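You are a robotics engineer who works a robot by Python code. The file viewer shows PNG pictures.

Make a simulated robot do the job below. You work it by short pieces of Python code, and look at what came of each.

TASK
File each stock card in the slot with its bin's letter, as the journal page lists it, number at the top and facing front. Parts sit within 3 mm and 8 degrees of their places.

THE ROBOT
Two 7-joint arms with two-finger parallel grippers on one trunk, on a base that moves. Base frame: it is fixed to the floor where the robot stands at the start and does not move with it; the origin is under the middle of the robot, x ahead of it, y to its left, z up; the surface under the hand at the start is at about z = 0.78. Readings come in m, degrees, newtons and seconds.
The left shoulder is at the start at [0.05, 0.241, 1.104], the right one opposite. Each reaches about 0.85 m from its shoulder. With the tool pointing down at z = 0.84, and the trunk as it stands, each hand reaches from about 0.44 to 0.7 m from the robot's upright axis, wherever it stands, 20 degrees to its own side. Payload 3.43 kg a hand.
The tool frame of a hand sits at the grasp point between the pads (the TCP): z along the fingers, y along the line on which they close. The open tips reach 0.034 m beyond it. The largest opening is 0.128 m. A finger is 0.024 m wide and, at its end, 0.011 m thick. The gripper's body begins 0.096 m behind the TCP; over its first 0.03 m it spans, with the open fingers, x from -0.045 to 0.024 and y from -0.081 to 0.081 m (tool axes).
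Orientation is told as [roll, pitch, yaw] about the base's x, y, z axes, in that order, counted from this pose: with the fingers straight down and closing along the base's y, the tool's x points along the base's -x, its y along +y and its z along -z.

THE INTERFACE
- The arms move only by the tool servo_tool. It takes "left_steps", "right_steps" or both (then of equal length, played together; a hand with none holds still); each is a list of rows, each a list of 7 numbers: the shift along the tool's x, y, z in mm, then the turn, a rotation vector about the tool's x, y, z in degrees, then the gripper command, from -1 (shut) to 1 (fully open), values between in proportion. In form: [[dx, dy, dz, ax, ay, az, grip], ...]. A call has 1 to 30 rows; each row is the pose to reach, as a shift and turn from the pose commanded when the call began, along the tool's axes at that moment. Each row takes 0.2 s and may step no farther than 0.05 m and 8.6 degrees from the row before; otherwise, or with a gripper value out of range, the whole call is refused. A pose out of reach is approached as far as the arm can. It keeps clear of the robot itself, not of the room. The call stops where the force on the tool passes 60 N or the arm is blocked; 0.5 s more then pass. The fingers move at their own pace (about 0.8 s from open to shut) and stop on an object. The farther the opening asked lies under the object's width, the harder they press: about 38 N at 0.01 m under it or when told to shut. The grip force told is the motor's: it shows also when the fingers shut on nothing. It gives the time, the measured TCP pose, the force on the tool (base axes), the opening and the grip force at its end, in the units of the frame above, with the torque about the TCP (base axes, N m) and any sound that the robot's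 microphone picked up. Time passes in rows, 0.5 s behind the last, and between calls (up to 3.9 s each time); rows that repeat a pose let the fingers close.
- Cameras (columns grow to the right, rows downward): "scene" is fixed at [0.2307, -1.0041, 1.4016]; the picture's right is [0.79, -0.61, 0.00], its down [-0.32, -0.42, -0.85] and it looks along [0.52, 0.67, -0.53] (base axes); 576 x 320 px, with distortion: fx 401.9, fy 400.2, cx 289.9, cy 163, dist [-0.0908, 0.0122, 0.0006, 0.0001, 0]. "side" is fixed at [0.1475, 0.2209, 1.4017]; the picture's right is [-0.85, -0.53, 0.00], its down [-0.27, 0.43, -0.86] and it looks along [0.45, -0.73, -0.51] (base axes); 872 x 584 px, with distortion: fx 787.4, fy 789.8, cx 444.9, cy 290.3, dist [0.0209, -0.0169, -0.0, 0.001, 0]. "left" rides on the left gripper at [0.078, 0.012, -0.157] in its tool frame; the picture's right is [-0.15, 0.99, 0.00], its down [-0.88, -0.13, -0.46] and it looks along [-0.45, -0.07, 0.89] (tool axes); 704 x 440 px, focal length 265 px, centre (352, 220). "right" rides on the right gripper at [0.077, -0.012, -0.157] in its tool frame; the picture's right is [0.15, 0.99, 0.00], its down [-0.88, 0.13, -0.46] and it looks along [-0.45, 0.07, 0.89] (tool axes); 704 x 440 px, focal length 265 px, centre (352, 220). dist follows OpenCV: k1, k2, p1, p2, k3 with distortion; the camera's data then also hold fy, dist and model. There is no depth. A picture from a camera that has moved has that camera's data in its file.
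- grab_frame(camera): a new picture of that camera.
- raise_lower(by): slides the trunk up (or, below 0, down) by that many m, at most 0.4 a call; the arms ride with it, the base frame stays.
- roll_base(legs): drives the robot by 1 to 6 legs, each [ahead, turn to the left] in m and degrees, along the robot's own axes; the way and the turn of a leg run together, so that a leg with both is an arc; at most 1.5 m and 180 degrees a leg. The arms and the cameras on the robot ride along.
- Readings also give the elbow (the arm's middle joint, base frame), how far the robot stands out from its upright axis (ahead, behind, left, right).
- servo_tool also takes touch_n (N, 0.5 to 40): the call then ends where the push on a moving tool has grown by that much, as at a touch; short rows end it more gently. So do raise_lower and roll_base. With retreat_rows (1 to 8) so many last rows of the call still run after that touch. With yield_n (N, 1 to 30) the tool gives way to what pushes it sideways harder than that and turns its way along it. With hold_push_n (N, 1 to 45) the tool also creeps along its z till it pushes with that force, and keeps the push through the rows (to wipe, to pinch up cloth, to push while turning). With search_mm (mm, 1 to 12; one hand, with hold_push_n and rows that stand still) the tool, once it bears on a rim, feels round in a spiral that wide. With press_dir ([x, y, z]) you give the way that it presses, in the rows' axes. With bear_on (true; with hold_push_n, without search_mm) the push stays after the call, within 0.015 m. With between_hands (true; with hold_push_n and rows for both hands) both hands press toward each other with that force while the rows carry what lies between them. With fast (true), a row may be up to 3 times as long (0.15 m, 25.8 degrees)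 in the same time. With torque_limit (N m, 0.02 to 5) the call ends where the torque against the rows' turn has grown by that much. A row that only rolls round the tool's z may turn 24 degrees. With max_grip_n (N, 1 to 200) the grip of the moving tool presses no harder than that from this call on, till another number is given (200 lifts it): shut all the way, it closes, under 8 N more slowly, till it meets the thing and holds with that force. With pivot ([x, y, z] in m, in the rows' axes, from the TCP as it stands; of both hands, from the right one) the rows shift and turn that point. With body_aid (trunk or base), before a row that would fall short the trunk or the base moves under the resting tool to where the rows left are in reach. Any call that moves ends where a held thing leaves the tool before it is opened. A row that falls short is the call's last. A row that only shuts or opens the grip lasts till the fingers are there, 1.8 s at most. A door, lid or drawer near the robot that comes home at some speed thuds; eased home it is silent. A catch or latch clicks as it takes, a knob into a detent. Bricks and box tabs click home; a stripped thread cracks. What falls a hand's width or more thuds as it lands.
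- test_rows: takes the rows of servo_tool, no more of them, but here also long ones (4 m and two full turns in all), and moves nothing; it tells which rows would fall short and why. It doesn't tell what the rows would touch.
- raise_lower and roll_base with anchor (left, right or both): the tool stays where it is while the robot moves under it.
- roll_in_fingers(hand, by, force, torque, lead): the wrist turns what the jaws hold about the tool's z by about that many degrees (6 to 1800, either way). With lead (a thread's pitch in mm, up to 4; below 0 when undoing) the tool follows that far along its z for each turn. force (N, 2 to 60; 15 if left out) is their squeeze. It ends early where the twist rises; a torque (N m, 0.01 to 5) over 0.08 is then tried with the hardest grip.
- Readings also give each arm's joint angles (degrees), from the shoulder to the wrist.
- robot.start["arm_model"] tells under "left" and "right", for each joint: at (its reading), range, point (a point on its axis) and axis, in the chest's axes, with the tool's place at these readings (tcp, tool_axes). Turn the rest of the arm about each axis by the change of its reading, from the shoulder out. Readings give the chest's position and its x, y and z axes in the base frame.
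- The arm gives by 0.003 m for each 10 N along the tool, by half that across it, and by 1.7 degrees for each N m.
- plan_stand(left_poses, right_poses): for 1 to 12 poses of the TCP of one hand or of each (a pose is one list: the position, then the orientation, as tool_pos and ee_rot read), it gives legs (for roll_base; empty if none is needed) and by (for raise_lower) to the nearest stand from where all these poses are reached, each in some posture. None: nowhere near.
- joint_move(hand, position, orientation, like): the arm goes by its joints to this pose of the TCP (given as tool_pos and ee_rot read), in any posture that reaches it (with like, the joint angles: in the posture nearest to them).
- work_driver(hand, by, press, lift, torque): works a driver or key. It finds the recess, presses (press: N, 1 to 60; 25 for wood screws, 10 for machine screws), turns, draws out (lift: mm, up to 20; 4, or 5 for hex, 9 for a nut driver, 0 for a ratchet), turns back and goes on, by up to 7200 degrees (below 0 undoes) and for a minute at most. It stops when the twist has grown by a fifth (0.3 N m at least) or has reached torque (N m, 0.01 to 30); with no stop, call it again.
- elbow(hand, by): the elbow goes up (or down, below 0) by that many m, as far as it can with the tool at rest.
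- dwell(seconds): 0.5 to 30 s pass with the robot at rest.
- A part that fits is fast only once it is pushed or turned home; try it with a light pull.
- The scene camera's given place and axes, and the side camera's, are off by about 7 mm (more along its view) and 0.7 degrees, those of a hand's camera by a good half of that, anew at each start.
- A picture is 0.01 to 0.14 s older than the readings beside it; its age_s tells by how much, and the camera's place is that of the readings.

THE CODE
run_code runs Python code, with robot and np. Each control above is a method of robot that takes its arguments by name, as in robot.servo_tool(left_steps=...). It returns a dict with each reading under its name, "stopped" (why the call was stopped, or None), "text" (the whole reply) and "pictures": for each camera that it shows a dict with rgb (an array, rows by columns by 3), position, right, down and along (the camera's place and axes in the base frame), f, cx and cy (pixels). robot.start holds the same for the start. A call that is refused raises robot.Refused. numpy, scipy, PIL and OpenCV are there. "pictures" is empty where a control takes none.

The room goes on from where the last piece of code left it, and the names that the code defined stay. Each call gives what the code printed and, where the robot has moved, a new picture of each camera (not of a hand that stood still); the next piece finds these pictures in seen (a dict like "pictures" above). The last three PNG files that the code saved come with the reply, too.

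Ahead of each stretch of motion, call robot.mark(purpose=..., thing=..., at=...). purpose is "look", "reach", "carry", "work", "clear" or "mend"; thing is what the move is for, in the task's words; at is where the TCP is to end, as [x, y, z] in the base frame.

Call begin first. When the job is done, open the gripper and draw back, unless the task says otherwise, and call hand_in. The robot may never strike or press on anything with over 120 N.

Request:
begin()

```text
The code runs in /workdir/runs/start0.
t: 0.0
left_tool_pos: [0.3669, -0.0707, 1.103]
left_ee_rot: [0.1, -0.1, 0.1]
left_wrist_force: [0.4, 0.3, -0.5]
left_wrist_torque: [-0.03, 0.0, 0.01]
left_finger_gap: 0.128
left_gripper_force: 0.1
left_joint angles: [116.9, -1.7, -77.4, 77.0, -65.4, 106.2, -94.7]
left_elbow: [0.3271, 0.2121, 1.2506]
right_tool_pos: [0.3223, -0.3922, 1.1394]
right_ee_rot: [-0.1, 0.0, 0.0]
right_wrist_force: [0.1, 0.2, 0.8]
right_wrist_torque: [0.03, 0.01, -0.04]
right_finger_gap: 0.1282
right_gripper_force: 0.0
right_joint angles: [-2.9, 117.1, 35.5, 102.4, -54.0, 111.6, -151.1]
right_elbow: [0.0755, -0.5098, 1.2551]
trunk travel left (down, up): [-0.275, 0.126]
robot x, y, heading: [-0.0008, 0.0009, -0.1]
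stands out: [0.411, 0.28, 0.293, 0.583]
chest position: [0.0004, -0.0002, 1.1037]
chest axes: [[1.0, 0.0, 0.0], [0.0, 1.0, 0.0], [0.0, 0.0, 1.0]]
at 0 s; pictures: scene, right, left, side
```

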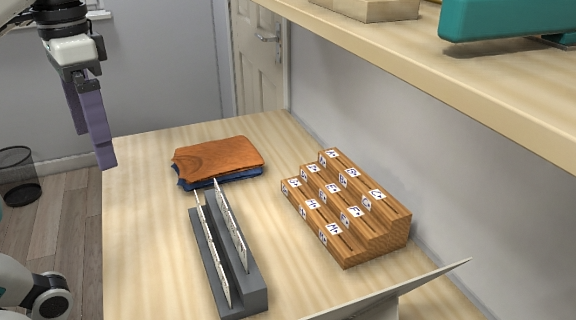

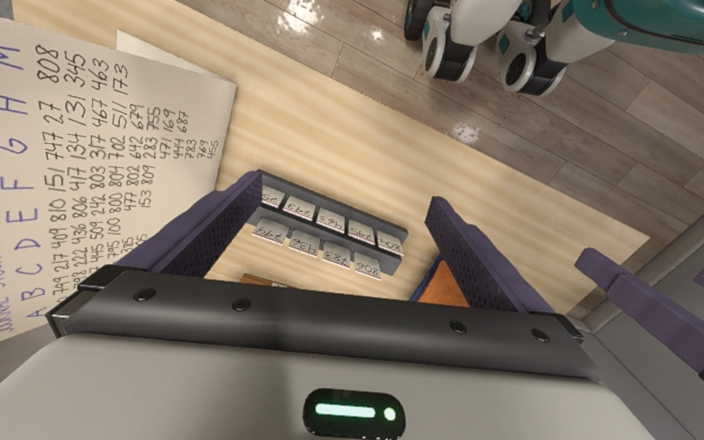

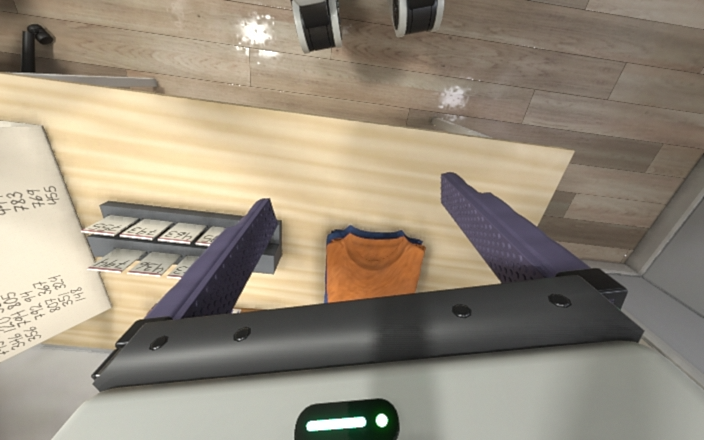

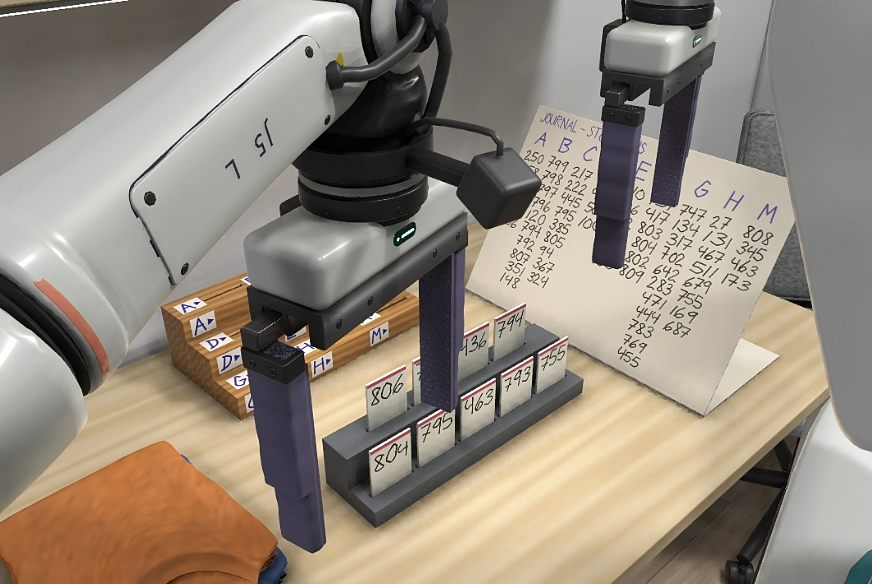

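```python
import numpy as np, cv2, os
from PIL import Image
print(robot.start.keys())
P=robot.start['pictures']
for k,v in P.items():
    print(k,{a:(b if a!='rgb' else b.shape) for a,b in v.items()})
    Image.fromarray(v['rgb']).save(f's0_{k}.png')
print(robot.start['arm_model'])
def crop(rgb,x0,y0,x1,y1,s,name,rot=0):
    im=Image.fromarray(rgb[y0:y1,x0:x1]).resize((int((x1-x0)*s),int((y1-y0)*s)),Image.LANCZOS)
    if rot: im=im.rotate(rot,expand=True)
    im.save(name)
crop(P['side']['rgb'],460,90,810,420,4,'a.png')
crop(P['right']['rgb'],0,0,260,350,4,'b.png',-90)
crop(P['scene']['rgb'],170,120,440,320,5,'c.png')
print(os.getcwd())
```

```text
dict_keys(['stopped', 'text', 't', 'left_tool_pos', 'left_ee_rot', 'left_wrist_force', 'left_wrist_torque', 'left_finger_gap', 'left_gripper_force', 'left_joint angles', 'left_elbow', 'right_tool_pos', 'right_ee_rot', 'right_wrist_force', 'right_wrist_torque', 'right_finger_gap', 'right_gripper_force', 'right_joint angles', 'right_elbow', 'trunk travel left (down, up)', 'robot x, y, heading', 'stands out', 'chest position', 'chest axes', 'pictures', 'arm_model'])
scene {'position': array([ 0.2307, -1.0041,  1.4016]), 'right': array([ 0.7909, -0.6119,  0.    ]), 'down': array([-0.3245, -0.4195, -0.8478]), 'along': array([ 0.5187,  0.6705, -0.5304]), 'f': 401.9, 'cx': 289.9, 'cy': 163.0, 'fy': 400.2, 'dist': array([-0.0908,  0.0122,  0.0006,  0.0001,  0.    ]), 'model': 'radial', 'age_s': 0.1, 'rgb': (320, 576, 3)}
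right {'position': array([ 0.2451, -0.403 ,  1.2979]), 'right': array([-0.1472,  0.9891, -0.001 ]), 'down': array([0.8809, 0.1315, 0.4546]), 'along': array([ 0.4497,  0.0661, -0.8907]), 'f': 265.1, 'cx': 352.0, 'cy': 220.0, 'age_s': 0.041, 'rgb': (440, 704, 3)}
left {'position': array([ 0.2893, -0.0597,  1.2595]), 'right': array([ 1.458e-01,  9.893e-01, -4.000e-04]), 'down': array([ 0.8808, -0.1295,  0.4555]), 'along': array([ 0.4505, -0.0667, -0.8903]), 'f': 265.1, 'cx': 352.0, 'cy': 220.0, 'age_s': 0.018, 'rgb': (440, 704, 3)}
side {'position': array([0.1475, 0.2209, 1.4017]), 'right': array([-0.8492, -0.5281,  0.    ]), 'down': array([-0.2689,  0.4324, -0.8607]), 'along': array([ 0.4545, -0.7309, -0.5091]), 'f': 787.4, 'cx': 444.9, 'cy': 290.3, 'fy': 789.8, 'dist': array([ 0.0209, -0.0169, -0.    ,  0.001 ,  0.    ]), 'model': 'radial', 'age_s': 0.109, 'rgb': (584, 872, 3)}
{'left': {'at': [116.91, -1.65, -77.37, 76.97, -65.38, 106.21, -94.75], 'range': [[-66.0, 170.0], [-23.0, 147.0], [-147.0, 147.0], [2.0, 144.0], [-164.0, 164.0], [-115.0, 115.0], [-172.0, 172.0]], 'point': [[0.05, 0.1768, 0.0], [0.05, 0.2412, 0.0], [0.1329, 0.2385, 0.0421], [0.3238, 0.2127, 0.1439], [0.3494, 0.1247, 0.1787], [0.3658, -0.0705, 0.2358], [0.3658, -0.0705, 0.1808]], 'axis': [[0.0, -1.0, 0.0], [-0.4527, 0.0, 0.8917], [-0.8913, 0.0289, -0.4525], [0.4361, -0.2186, -0.873], [-0.0801, 0.9568, -0.2795], [0.9965, 0.0833, -0.0003], [0.0002, 0.0005, 1.0]], 'slides': [False, False, False, False, False, False, False], 'tcp': [0.3657, -0.0706, -0.0002], 'tool_axes': [[-1.0, -0.0005, 0.0002], [-0.0005, 1.0, -0.0005], [-0.0002, -0.0005, -1.0]]}, 'right': {'at': [-2.86, 117.11, 35.55, 102.44, -54.01, 111.6, -151.05], 'range': [[-66.0, 170.0], [-23.0, 147.0], [-147.0, 147.0], [2.0, 144.0], [-164.0, 164.0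], [-115.0, 115.0], [-172.0, 172.0]], 'point': [[0.05, -0.1767, 0.0], [0.05, -0.2411, 0.0], [0.0521, -0.3239, 0.0423], [0.0738, -0.5118, 0.1506], [0.156, -0.4848, 0.1968], [0.322, -0.3929, 0.2716], [0.322, -0.393, 0.2166]], 'axis': [[0.0, -1.0, 0.0], [-0.9988, 0.0, 0.0499], [0.0227, -0.8902, 0.4551], [-0.5445, 0.3707, 0.7524], [0.8139, 0.4505, 0.367], [-0.4841, 0.875, -0.0005], [-0.0008, -0.001, -1.0]], 'slides': [False, False, False, False, False, False, False], 'tcp': [0.3218, -0.3931, 0.0356], 'tool_axes': [[-1.0, -0.0002, 0.0008], [-0.0002, 1.0, -0.001], [-0.0008, -0.001, -1.0]]}}
/workdir/runs/start0
at 0 s; pictures: a.png, b.png, c.png
```

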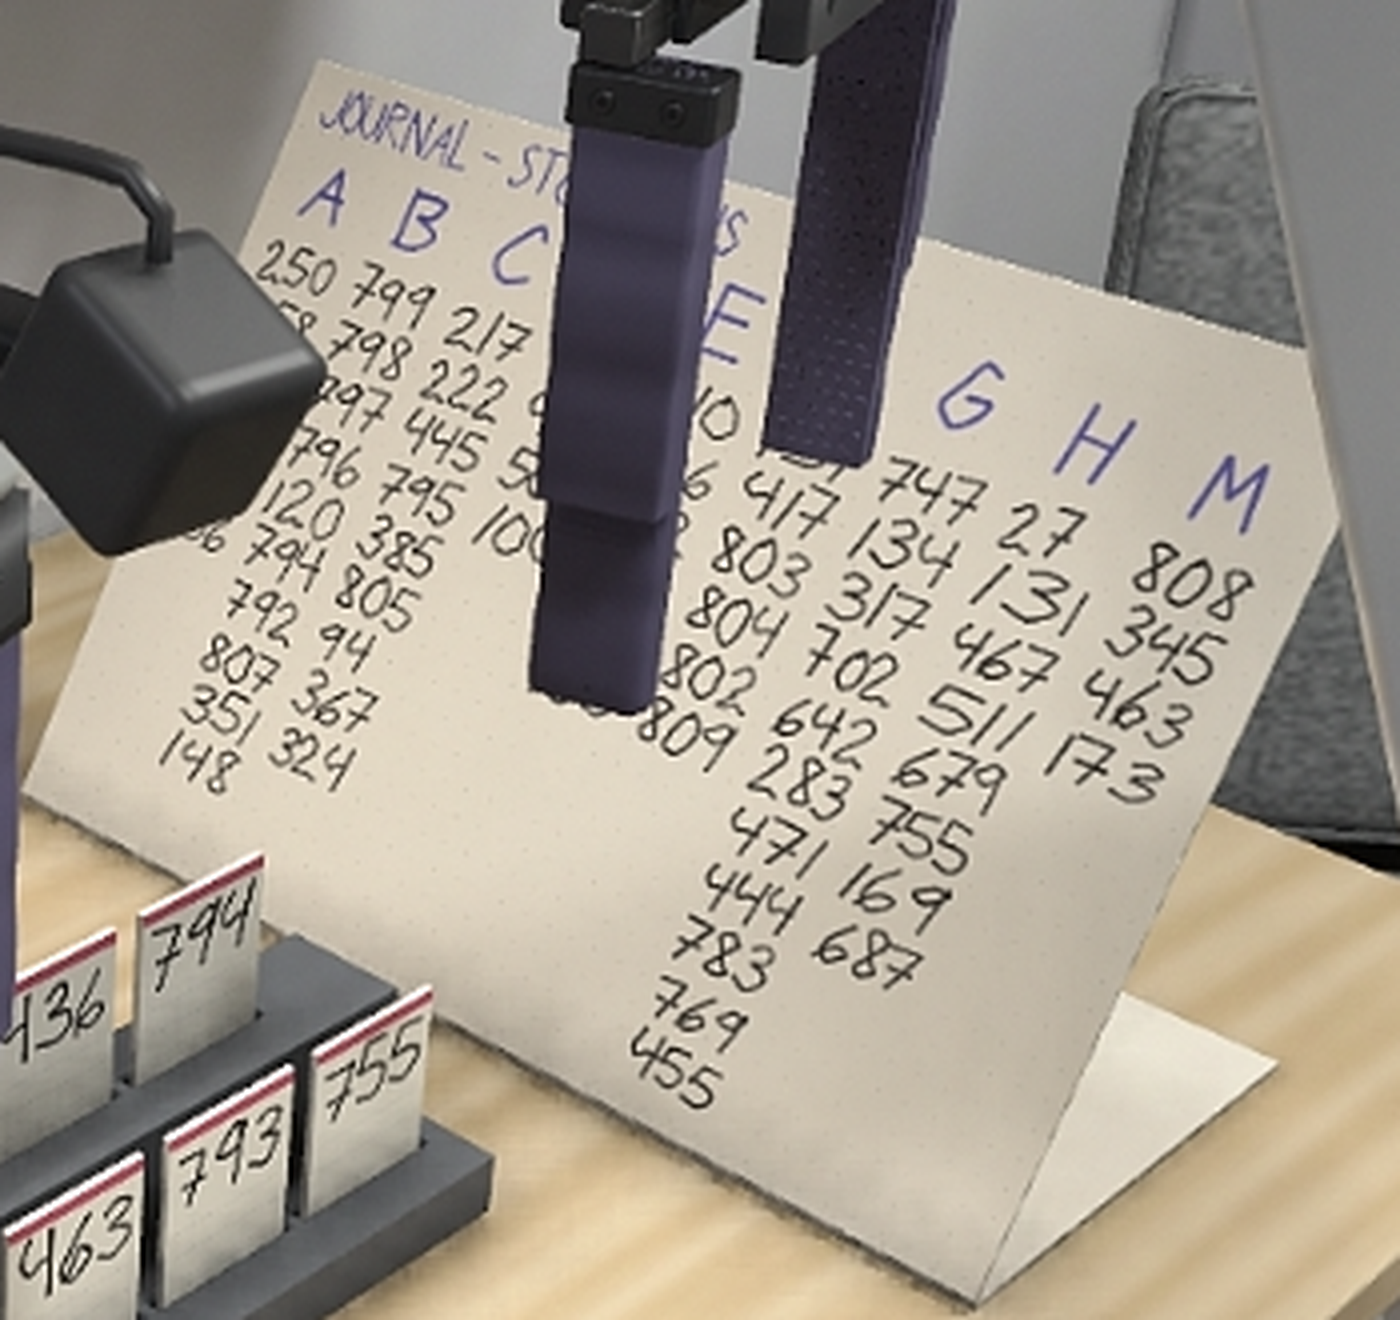

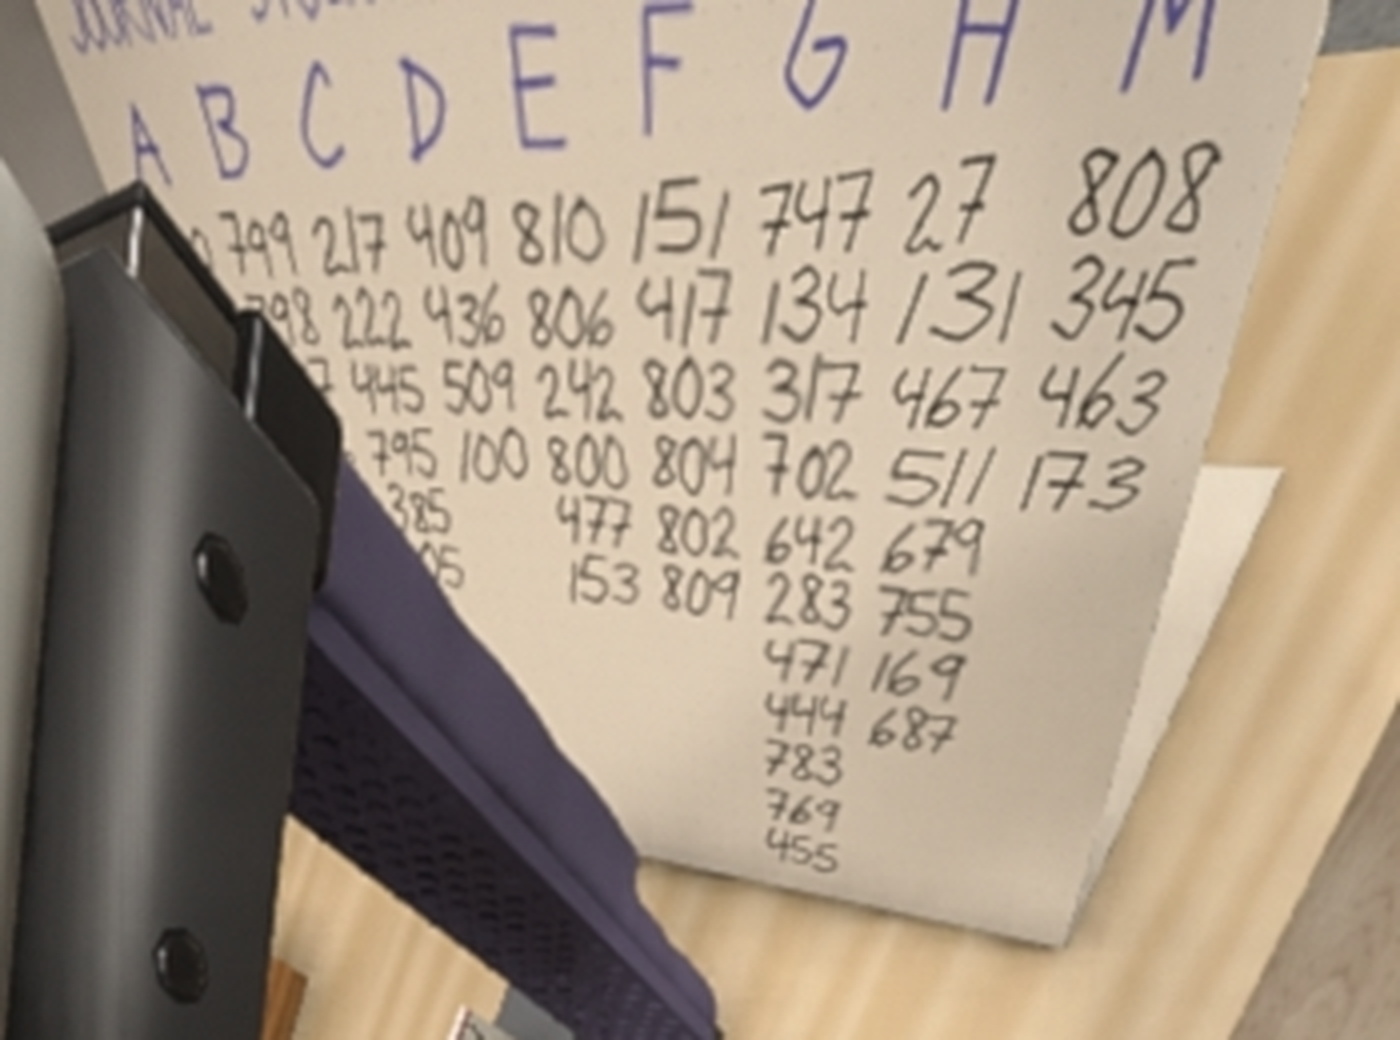

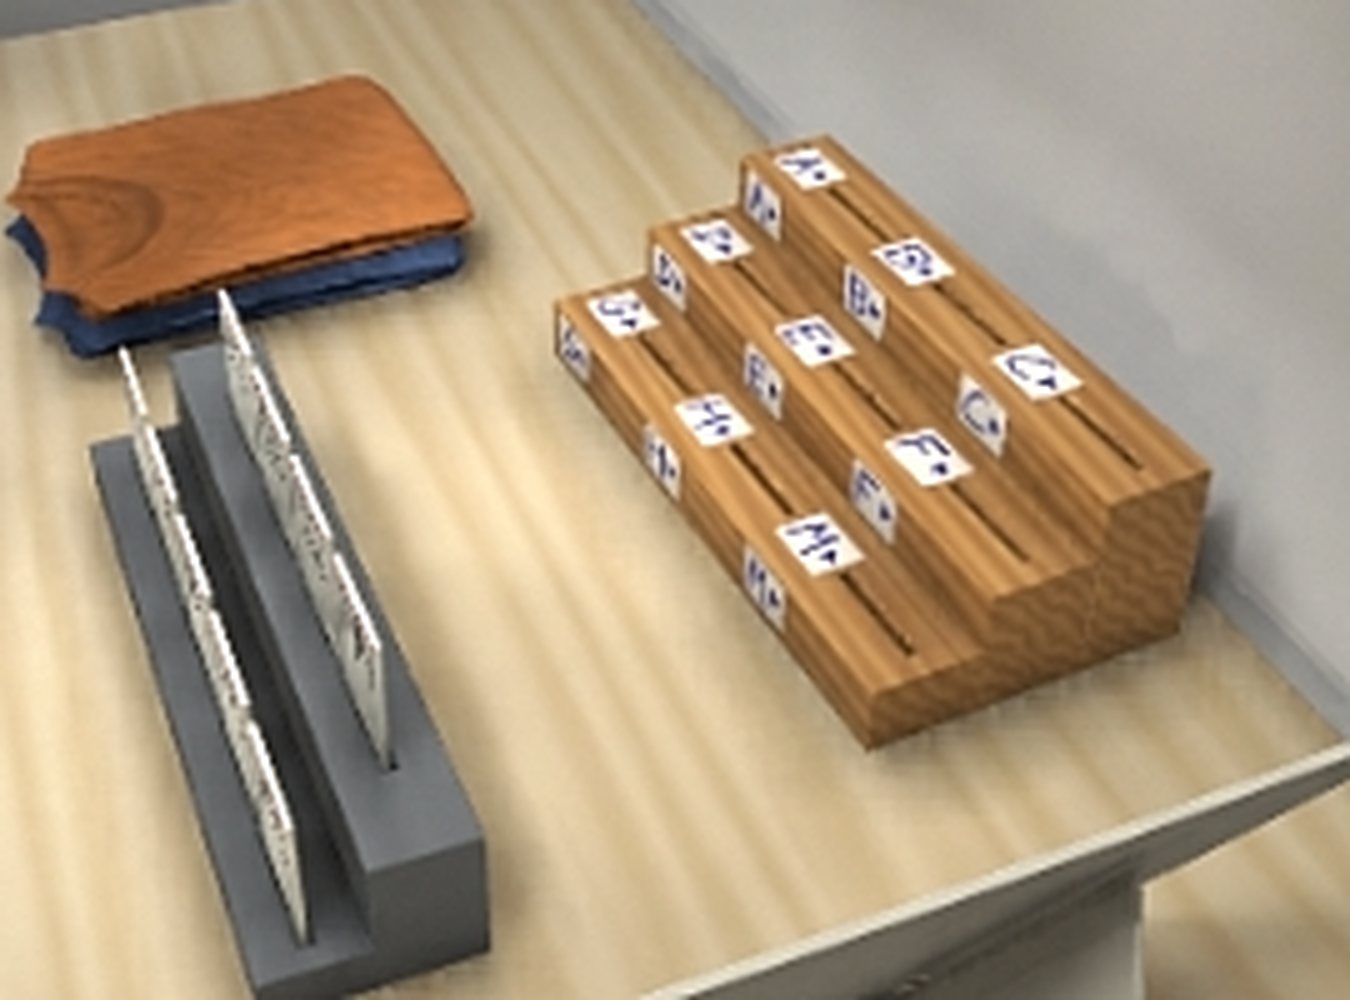

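```python
crop(P['side']['rgb'],310,280,600,540,5,'a.png')
crop(P['right']['rgb'],230,150,430,300,7,'b.png')
crop(P['side']['rgb'],150,260,430,430,5,'c.png')
```

```text
at 0 s; pictures: a.png, b.png, c.png
```

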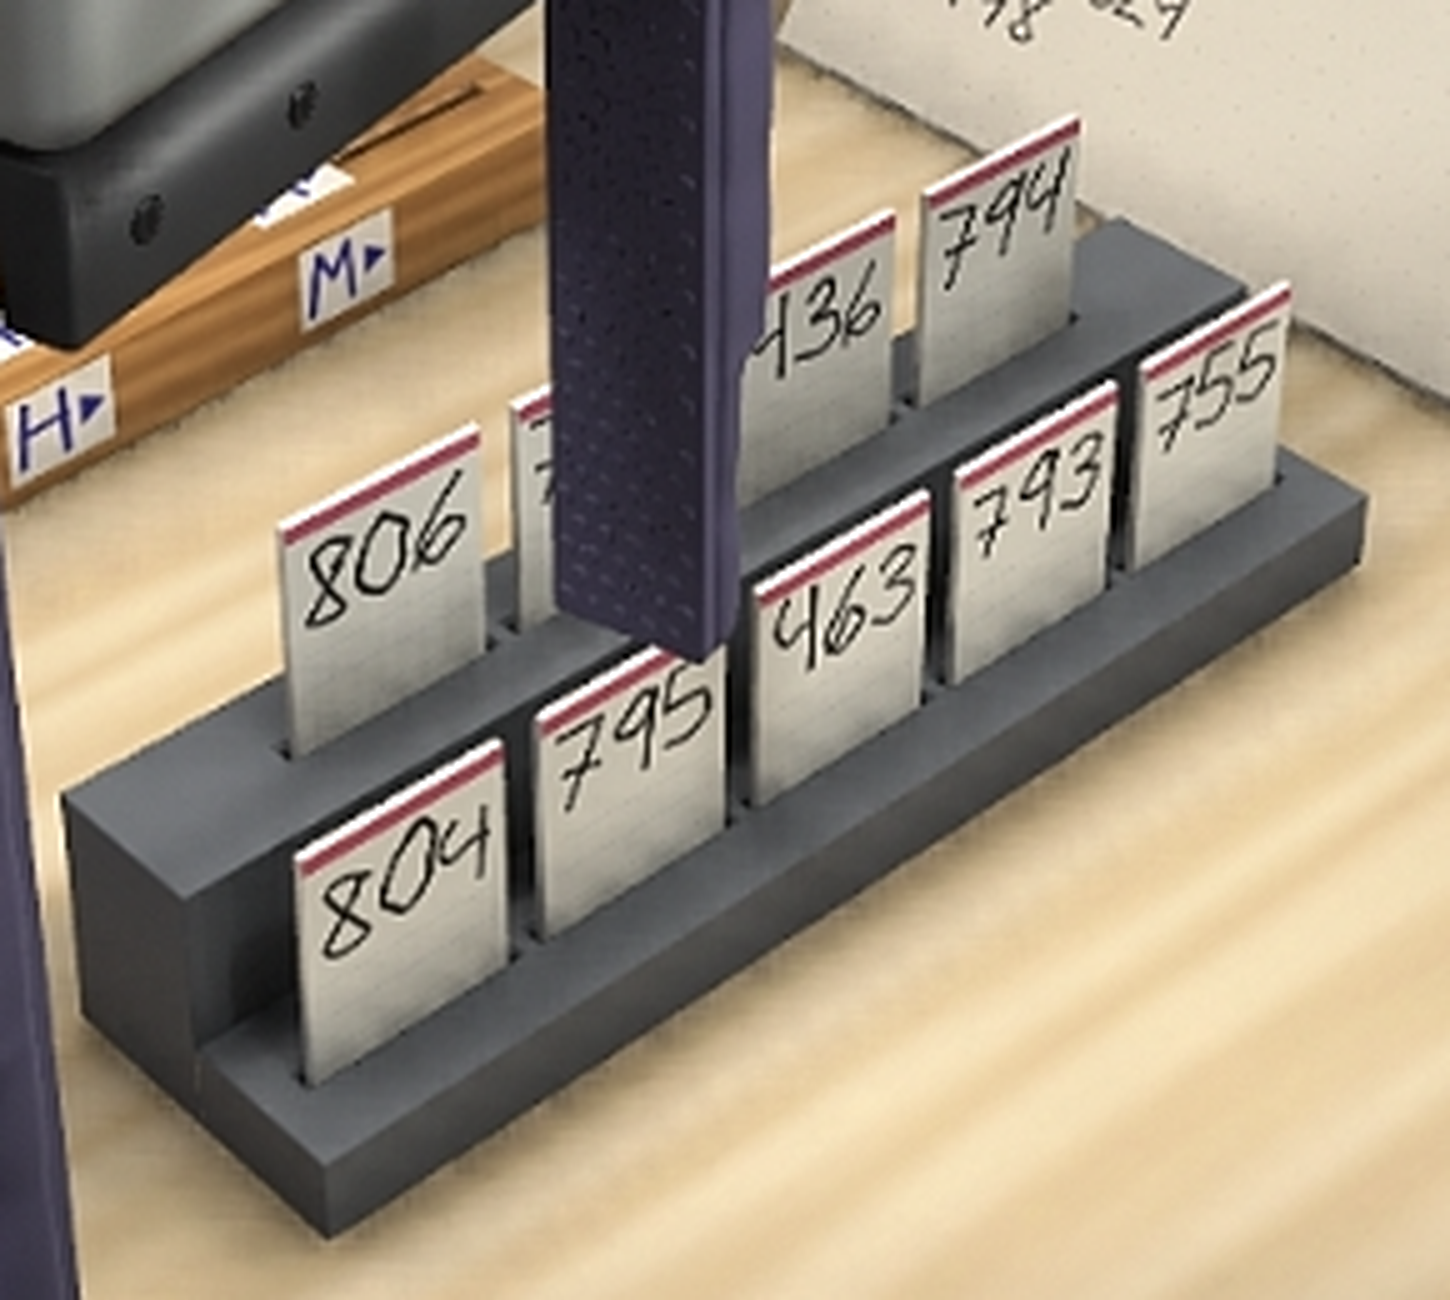

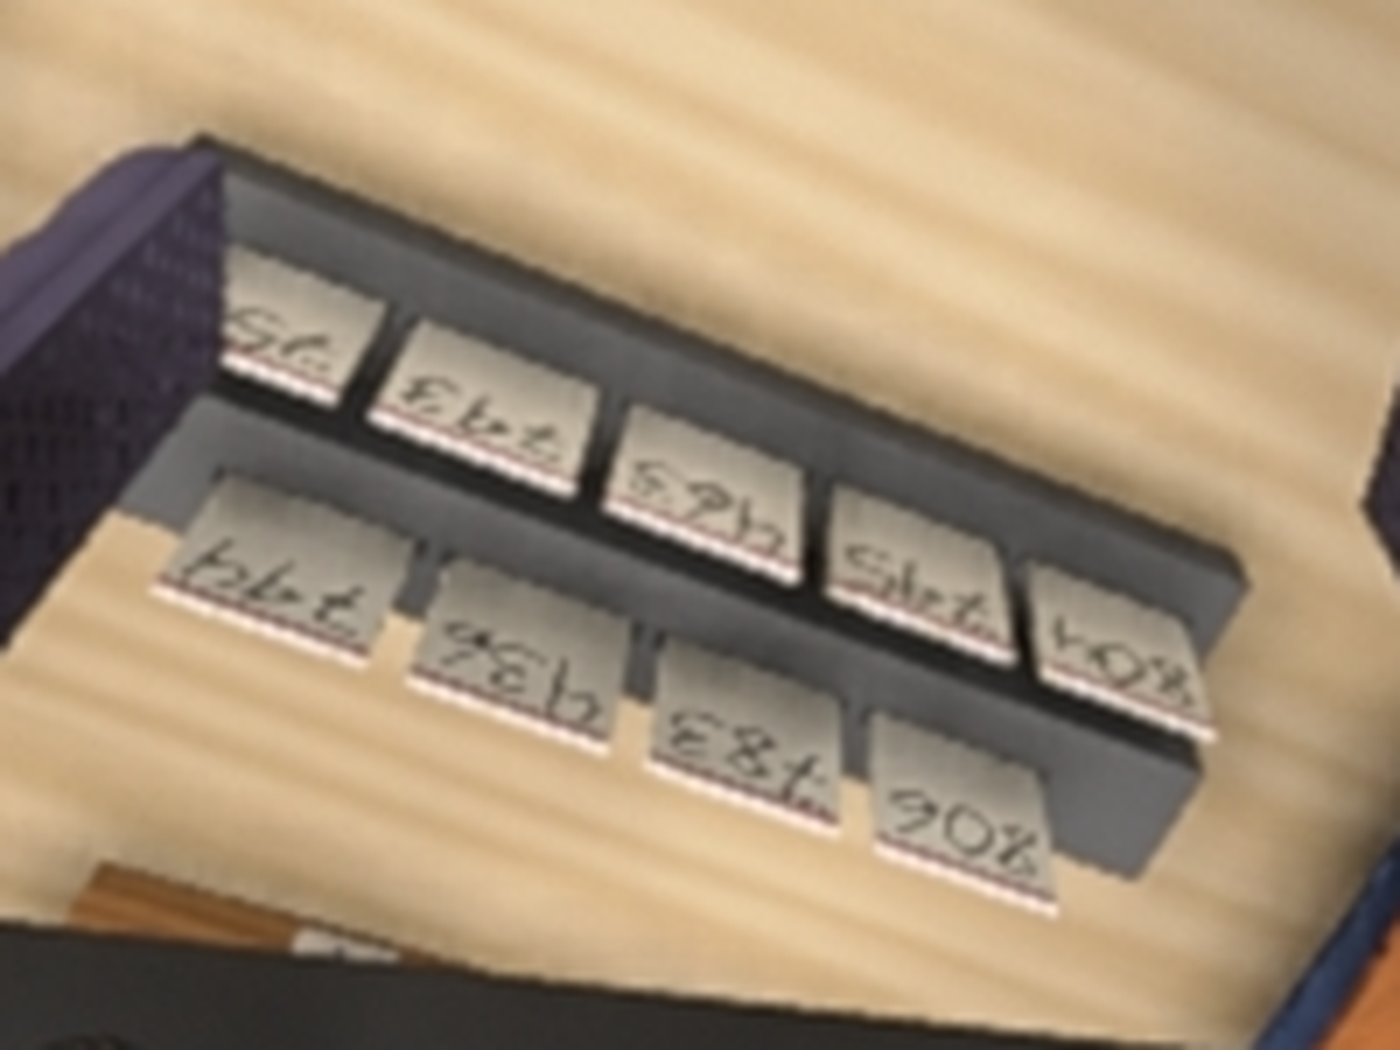

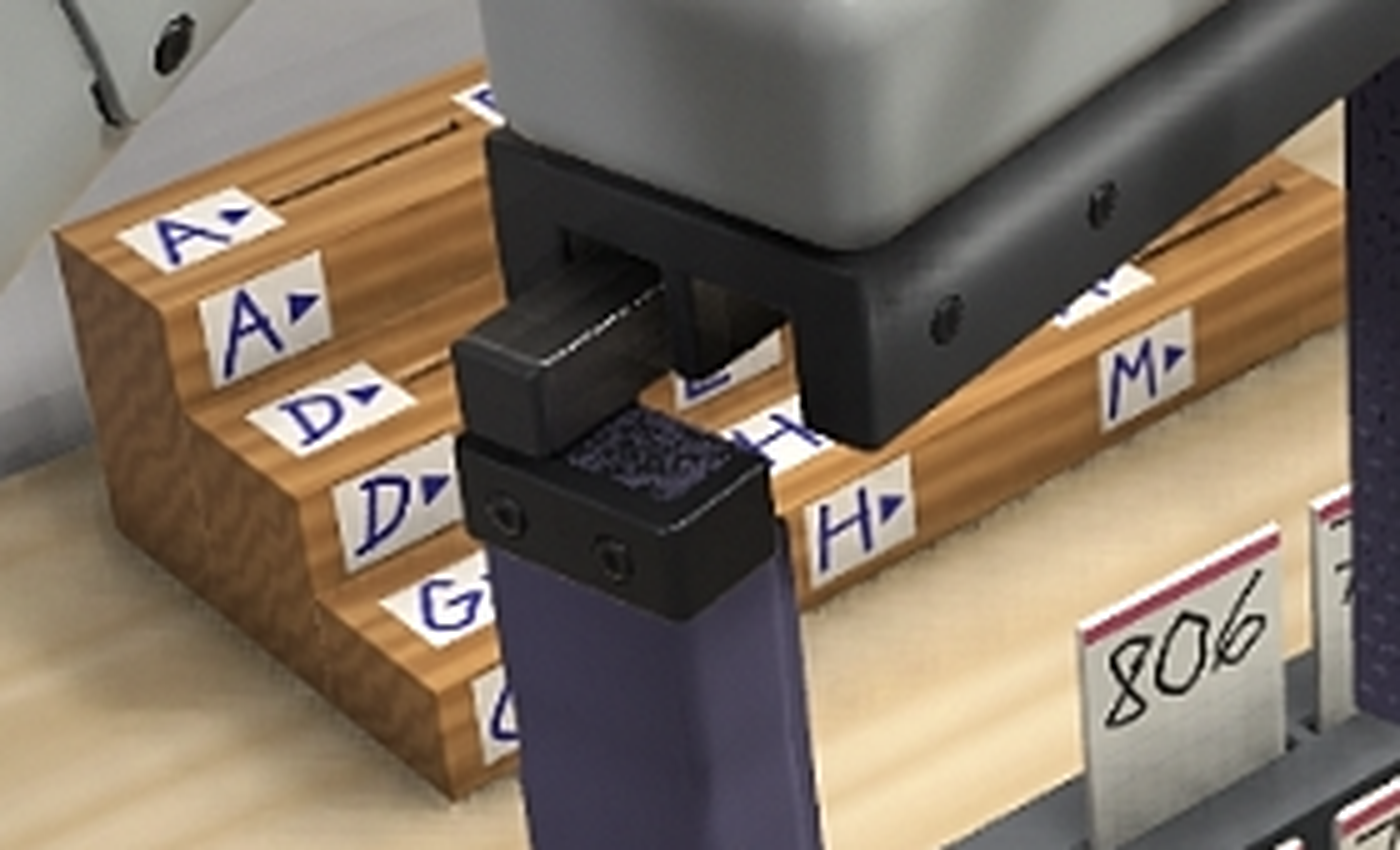

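```python
from scipy.spatial.transform import Rotation as Rot
from scipy.optimize import least_squares
np.set_printoptions(precision=4,suppress=True,linewidth=150)
def camR(c):
    R=np.array([c['right'],c['down'],c['along']],float)
    U,_,Vt=np.linalg.svd(R); return U@Vt
def proj(c,X):
    X=np.atleast_2d(X); p=(X-c['position'])@camR(c).T
    x=p[:,0]/p[:,2]; y=p[:,1]/p[:,2]
    if 'dist' in c and c['dist'] is not None:
        k1,k2,p1,p2,k3=c['dist']; r2=x*x+y*y; d=1+k1*r2+k2*r2*r2+k3*r2**3
        x,y=x*d+2*p1*x*y+p2*(r2+2*x*x), y*d+p1*(r2+2*y*y)+2*p2*x*y
    return np.c_[c['f']*x+c['cx'],c.get('fy',c['f'])*y+c['cy']]
def ray(c,uv):
    K=np.array([[c['f'],0,c['cx']],[0,c.get('fy',c['f']),c['cy']],[0,0,1]])
    n=cv2.undistortPoints(np.array([[uv]],float),K,np.array(c.get('dist',np.zeros(5)),float))[0,0]
    d=camR(c).T@np.array([n[0],n[1],1]); return d/np.linalg.norm(d)
def onz(c,uv,z):
    d=ray(c,uv); return c['position']+d*(z-c['position'][2])/d[2]
def tri(obs):
    A=np.zeros((3,3));b=np.zeros(3)
    for c,uv in obs:
        d=ray(c,uv);M=np.eye(3)-np.outer(d,d);A+=M;b+=M@c['position']
    X=np.linalg.solve(A,b)
    return X,[np.round(proj(c,X)[0]-uv,1) for c,uv in obs]
cs=lambda x0,y0,s:(lambda X,Y:np.array([x0+X/s,y0+Y/s]))
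S1=cs(310,280,5);R1=cs(230,150,7);C1=cs(170,120,5);S2=cs(150,260,5)
sd,rt,sc,lf=P['side'],P['right'],P['scene'],P['left']
pts={
'804L':[(sd,S1(297,853)),(rt,R1(1216,739)),(sc,C1(124,348))],
'804R':[(sd,S1(500,741)),(rt,R1(1040,673))],
'795L':[(sd,S1(537,712)),(rt,R1(1013,662))],
'463L':[(sd,S1(755,587)),(rt,R1(799,583))],
'463R':[(sd,S1(928,490)),(rt,R1(604,508))],
'793L':[(sd,S1(955,470)),(rt,R1(574,496))],
'793R':[(sd,S1(1116,381)),(rt,R1(368,415))],
'755L':[(sd,S1(1141,363)),(rt,R1(338,403))],
'755R':[(sd,S1(1290,282)),(sc,C1(295,835))],
'806L':[(sd,S1(280,523)),(rt,R1(1057,912)),(sc,C1(222,290))],
'806R':[(sd,S1(478,424)),(rt,R1(876,846))],
'794L':[(sd,S1(923,191)),(rt,R1(366,662))],
'794R':[(sd,S1(1079,116)),(rt,R1(152,587)),(sc,C1(382,645))],
'rackFLt':[(sd,S1(327,1163)),(sc,C1(90,447)),(rt,R1(1250,582))],
'rackUFL':[(sd,S1(188,898)),(sc,C1(172,355)),(rt,R1(1203,770))],
'rackUBR':[(sd,S1(1118,217)),(sc,C1(485,835)),(rt,R1(115,510))],
'fTBL':[(sd,S2(54,233)),(sc,C1(826,135))],
'fTFL':[(sd,S2(160,303)),(sc,C1(742,158))],
'fMFL':[(sd,S2(298,497)),(sc,C1(650,226))],
'fLFL':[(sd,S2(440,692)),(sc,C1(556,303))],
'fBFL':[(sd,S2(453,802)),(sc,C1(556,350))],
'fLFR':[(sd,S2(1342,187)),(sc,C1(872,697))],
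}
for k,o in pts.items(): print(k,*tri(o))
crop(sc['rgb'],0,0,576,320,2.5,'a.png')
crop(lf['rgb'],0,100,300,380,5,'b.png',180)
```

```text
804L [ 0.5309 -0.2554  0.8498] [array([2.9, 3. ]), array([-0.3, -2.3]), array([ 2.3, -3. ])]
804R [ 0.521  -0.3087  0.8495] [array([-0.4, -0.4]), array([ 0. , -0.3])]
795L [ 0.5171 -0.3175  0.8526] [array([-0.1, -0.1]), array([ 0. , -0.1])]
463L [ 0.501  -0.3807  0.8508] [array([-0.4, -0.4]), array([ 0. , -0.3])]
463R [ 0.4874 -0.4365  0.8475] [array([-0.4, -0.3]), array([ 0. , -0.3])]
793L [ 0.4845 -0.4448  0.8489] [array([-0.2, -0.2]), array([ 0. , -0.2])]
793R [ 0.4706 -0.5018  0.8449] [array([-0.1, -0.1]), array([ 0. , -0.1])]
755L [ 0.4675 -0.5095  0.8467] [array([0., 0.]), array([-0.,  0.])]
755R [ 0.4445 -0.5594  0.8457] [array([4.4, 3. ]), array([ 2.7, -2.7])]
806L [ 0.565  -0.2988  0.8924] [array([2.8, 2.3]), array([ 0.2, -2.7]), array([ 2.4, -3.1])]
806R [ 0.5546 -0.3512  0.8934] [array([-0.5, -0.6]), array([ 0. , -0.5])]
794L [ 0.5195 -0.4906  0.8892] [array([-0.1, -0.1]), array([ 0. , -0.1])]
794R [ 0.4982 -0.5403  0.8916] [array([ 3.2, -0.2]), array([ 2.2, -2.4]), array([ 3.4, -2.5])]
rackFLt [ 0.5128 -0.2377  0.787 ] [array([3.7, 3.6]), array([ 2.4, -2.9]), array([-0.3, -1.7])]
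rackUFL [ 0.5562 -0.2497  0.8301] [array([2.7, 2.7]), array([ 2. , -2.6]), array([-0.1, -1.8])]
rackUBR [ 0.51   -0.5817  0.8287] [array([-1. ,  3.8]), array([ 2.4, -5.8]), array([-3.1, -4.6])]
fTBL [ 0.9171 -0.3233  0.8589] [array([2.1, 3. ]), array([ 0.8, -1.5])]
fTFL [ 0.8655 -0.3133  0.8593] [array([2.8, 3.8]), array([ 1. , -1.9])]
fMFL [ 0.8116 -0.3011  0.829 ] [array([2.3, 2.8]), array([ 0.8, -1.4])]
fLFL [ 0.7574 -0.2904  0.797 ] [array([3.1, 3.6]), array([ 1.2, -1.8])]
fBFL [ 0.7578 -0.2888  0.7642] [array([2.8, 3.2]), array([ 1.1, -1.6])]
fLFR [ 0.6947 -0.6001  0.797 ] [array([5.3, 5.4]), array([ 3. , -4.4])]
at 0 s; pictures: a.png, b.png
```

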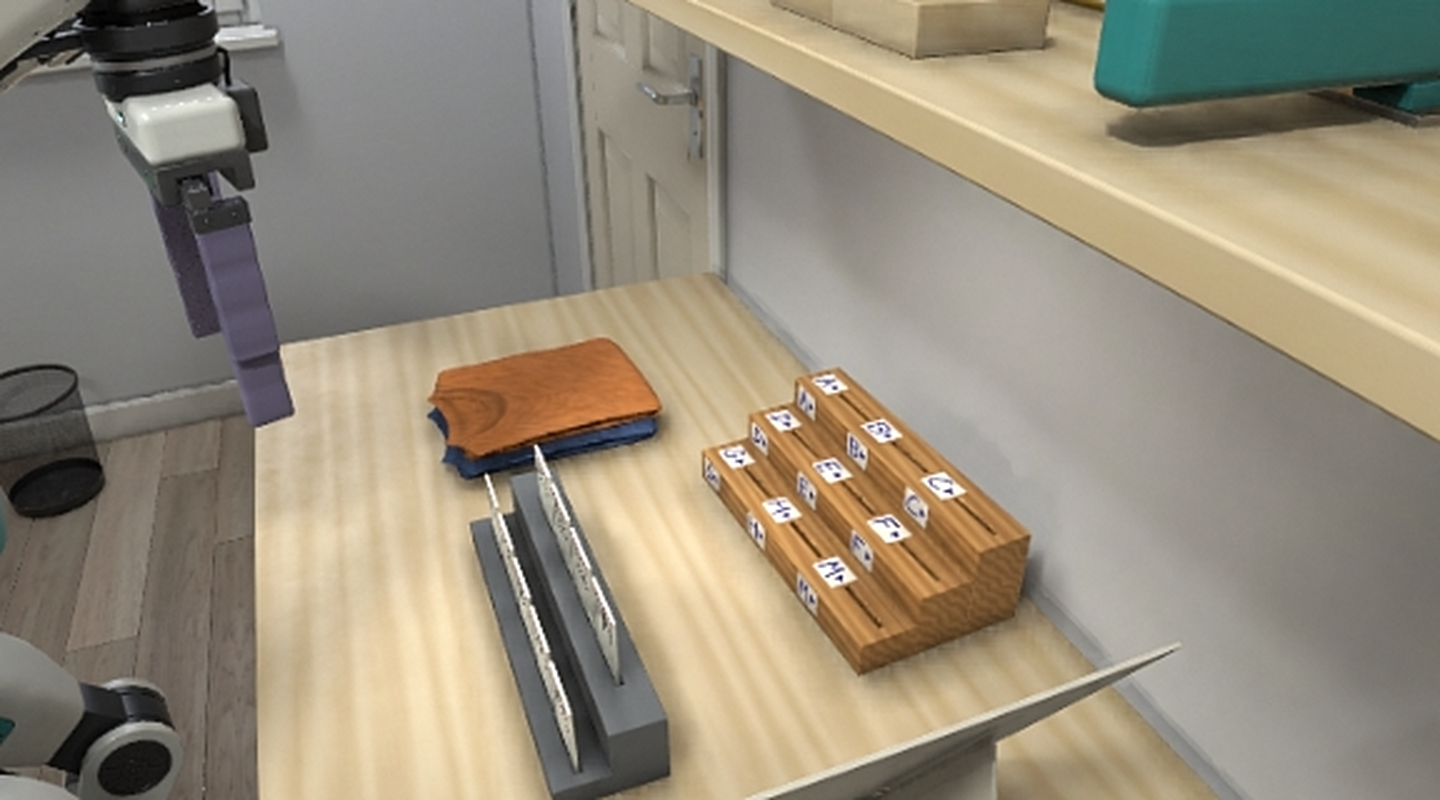

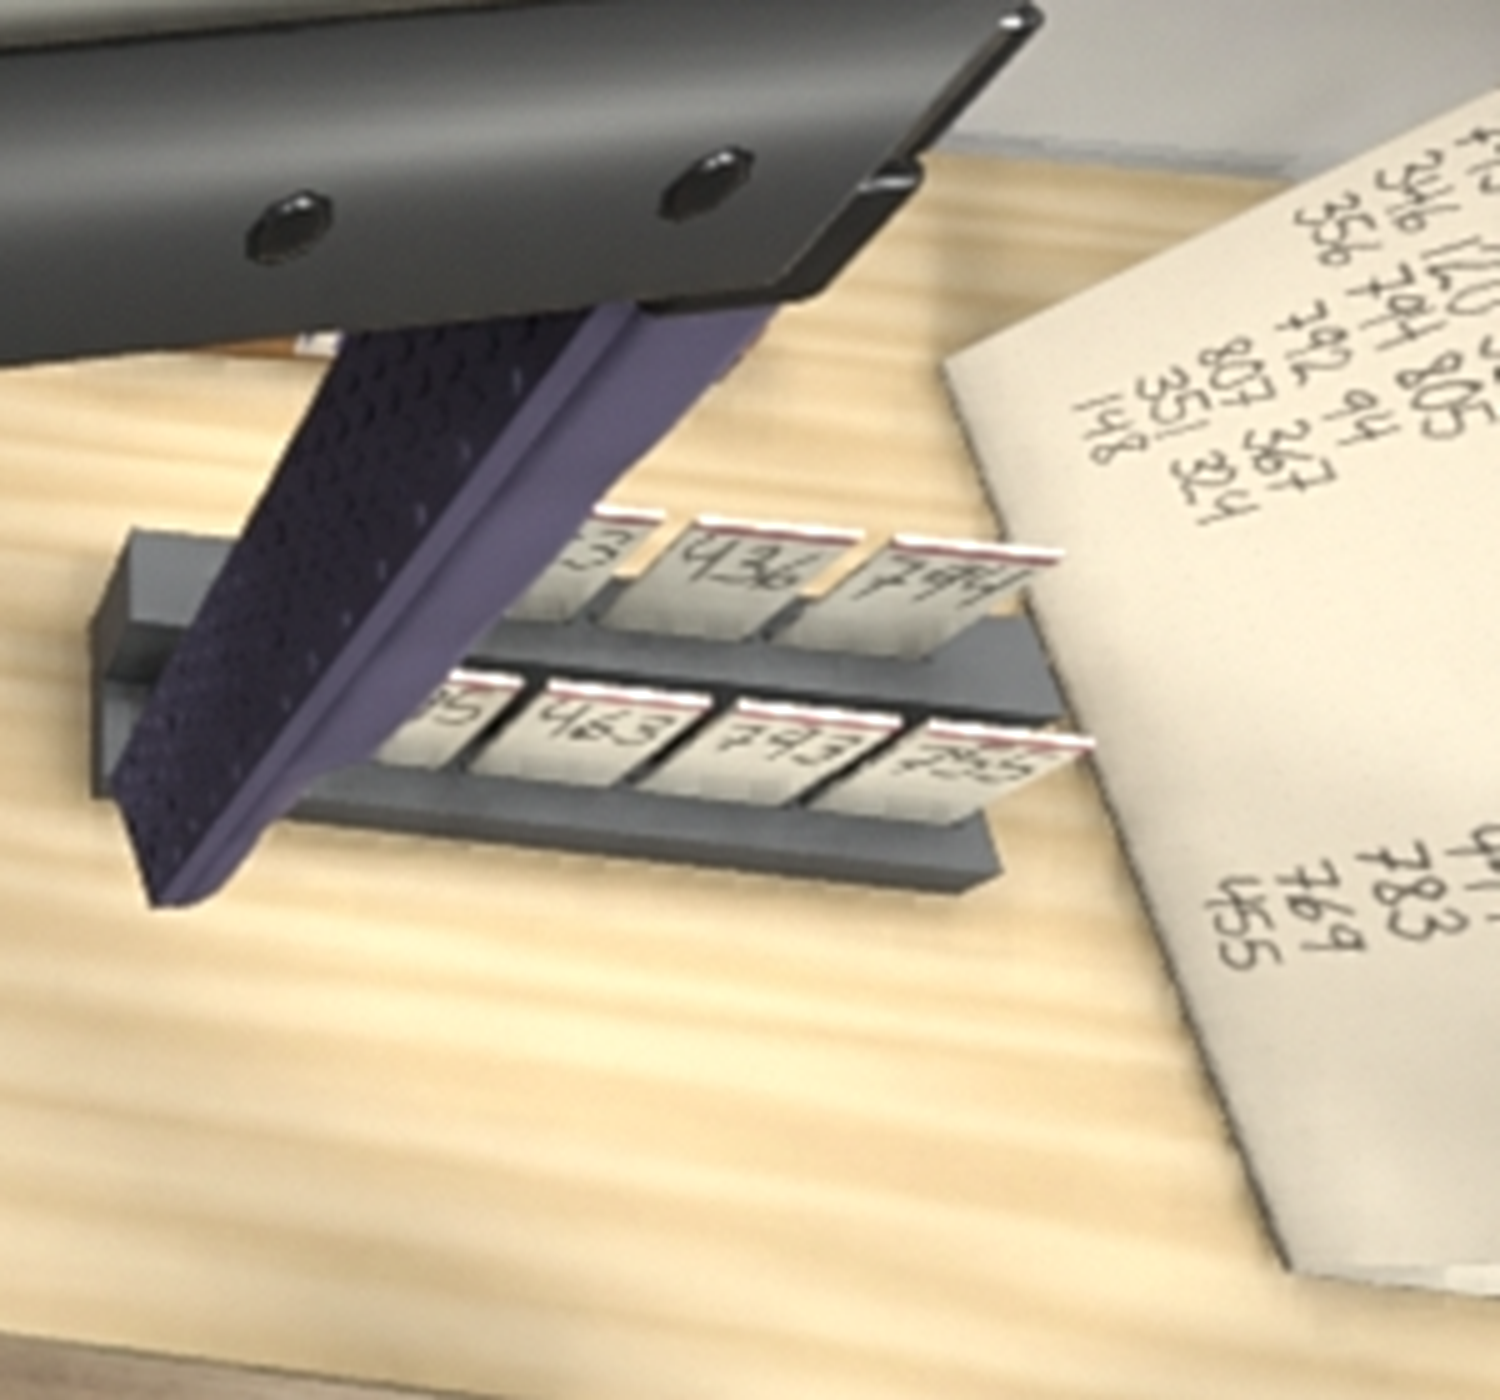

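```python
crop(sd['rgb'],0,0,300,200,4,'a.png')
zt=0.765
for uv in [(102,140),(103,300),(288,110),(410,238),(480,312)]:
    print('scene table',uv,onz(sc,np.array(uv,float),zt))
for uv in [(0,75),(573,152),(540,222)]:
    print('left table',uv,onz(lf,np.array(uv,float),zt))
for uv in [(190,0),(650,238)]:
    print('right table',uv,onz(rt,np.array(uv,float),zt))
for z in [1.15,1.2,1.25,1.3]:
    print(z,'top edge',onz(sc,np.array((258,0.)),z),onz(sc,np.array((576,140.)),z),'bottom',onz(sc,np.array((288,21.)),z),onz(sc,np.array((576,178.)),z))
    print('   side',onz(sd,np.array((0,14.)),z),onz(sd,np.array((110,0.)),z),onz(sd,np.array((0,38.)),z),onz(sd,np.array((220,3.)),z))
crop(lf['rgb'],0,150,120,380,6,'b.png',180)
```

```text
scene table (102, 140) [0.443  0.3039 0.765 ]
scene table (103, 300) [ 0.2498 -0.3779  0.765 ]
scene table (288, 110) [1.0808 0.1065 0.765 ]
scene table (410, 238) [ 0.8722 -0.6299  0.765 ]
scene table (480, 312) [ 0.8109 -0.8481  0.765 ]
left table (0, 75) [ 0.1917 -0.6283  0.765 ]
left table (573, 152) [0.4592 0.3287 0.765 ]
left table (540, 222) [0.6018 0.2936 0.765 ]
right table (190, 0) [ 0.1646 -0.6753  0.765 ]
right table (650, 238) [0.4581 0.3317 0.765 ]
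1.15 top edge [1.0577 0.25   1.15  ] [ 0.8239 -0.8786  1.15  ] bottom [ 0.9341 -0.0861  1.15  ] [ 0.7205 -0.916   1.15  ]
   side [ 1.3803 -0.4811  1.15  ] [ 1.3316 -0.642   1.15  ] [ 1.2356 -0.3896  1.15  ] [ 1.1618 -0.7209  1.15  ]
1.2 top edge [0.8934 0.0008 1.2   ] [ 0.706  -0.9035  1.2   ] bottom [ 0.7944 -0.2685  1.2   ] [ 0.6231 -0.9335  1.2   ]
   side [ 1.1354 -0.3416  1.2   ] [ 1.0964 -0.4706  1.2   ] [ 1.0194 -0.2683  1.2   ] [ 0.9603 -0.5338  1.2   ]
1.25 top edge [ 0.729  -0.2484  1.25  ] [ 0.5881 -0.9285  1.25  ] bottom [ 0.6546 -0.451   1.25  ] [ 0.5258 -0.951   1.25  ]
   side [ 0.8905 -0.2022  1.25  ] [ 0.8611 -0.2992  1.25  ] [ 0.8033 -0.1471  1.25  ] [ 0.7588 -0.3467  1.25  ]
1.3 top edge [ 0.5647 -0.4977  1.3   ] [ 0.4702 -0.9534  1.3   ] bottom [ 0.5148 -0.6334  1.3   ] [ 0.4285 -0.9685  1.3   ]
   side [ 0.6456 -0.0627  1.3   ] [ 0.6259 -0.1278  1.3   ] [ 0.5871 -0.0258  1.3   ] [ 0.5573 -0.1596  1.3   ]
at 0 s; pictures: a.png, b.png
```

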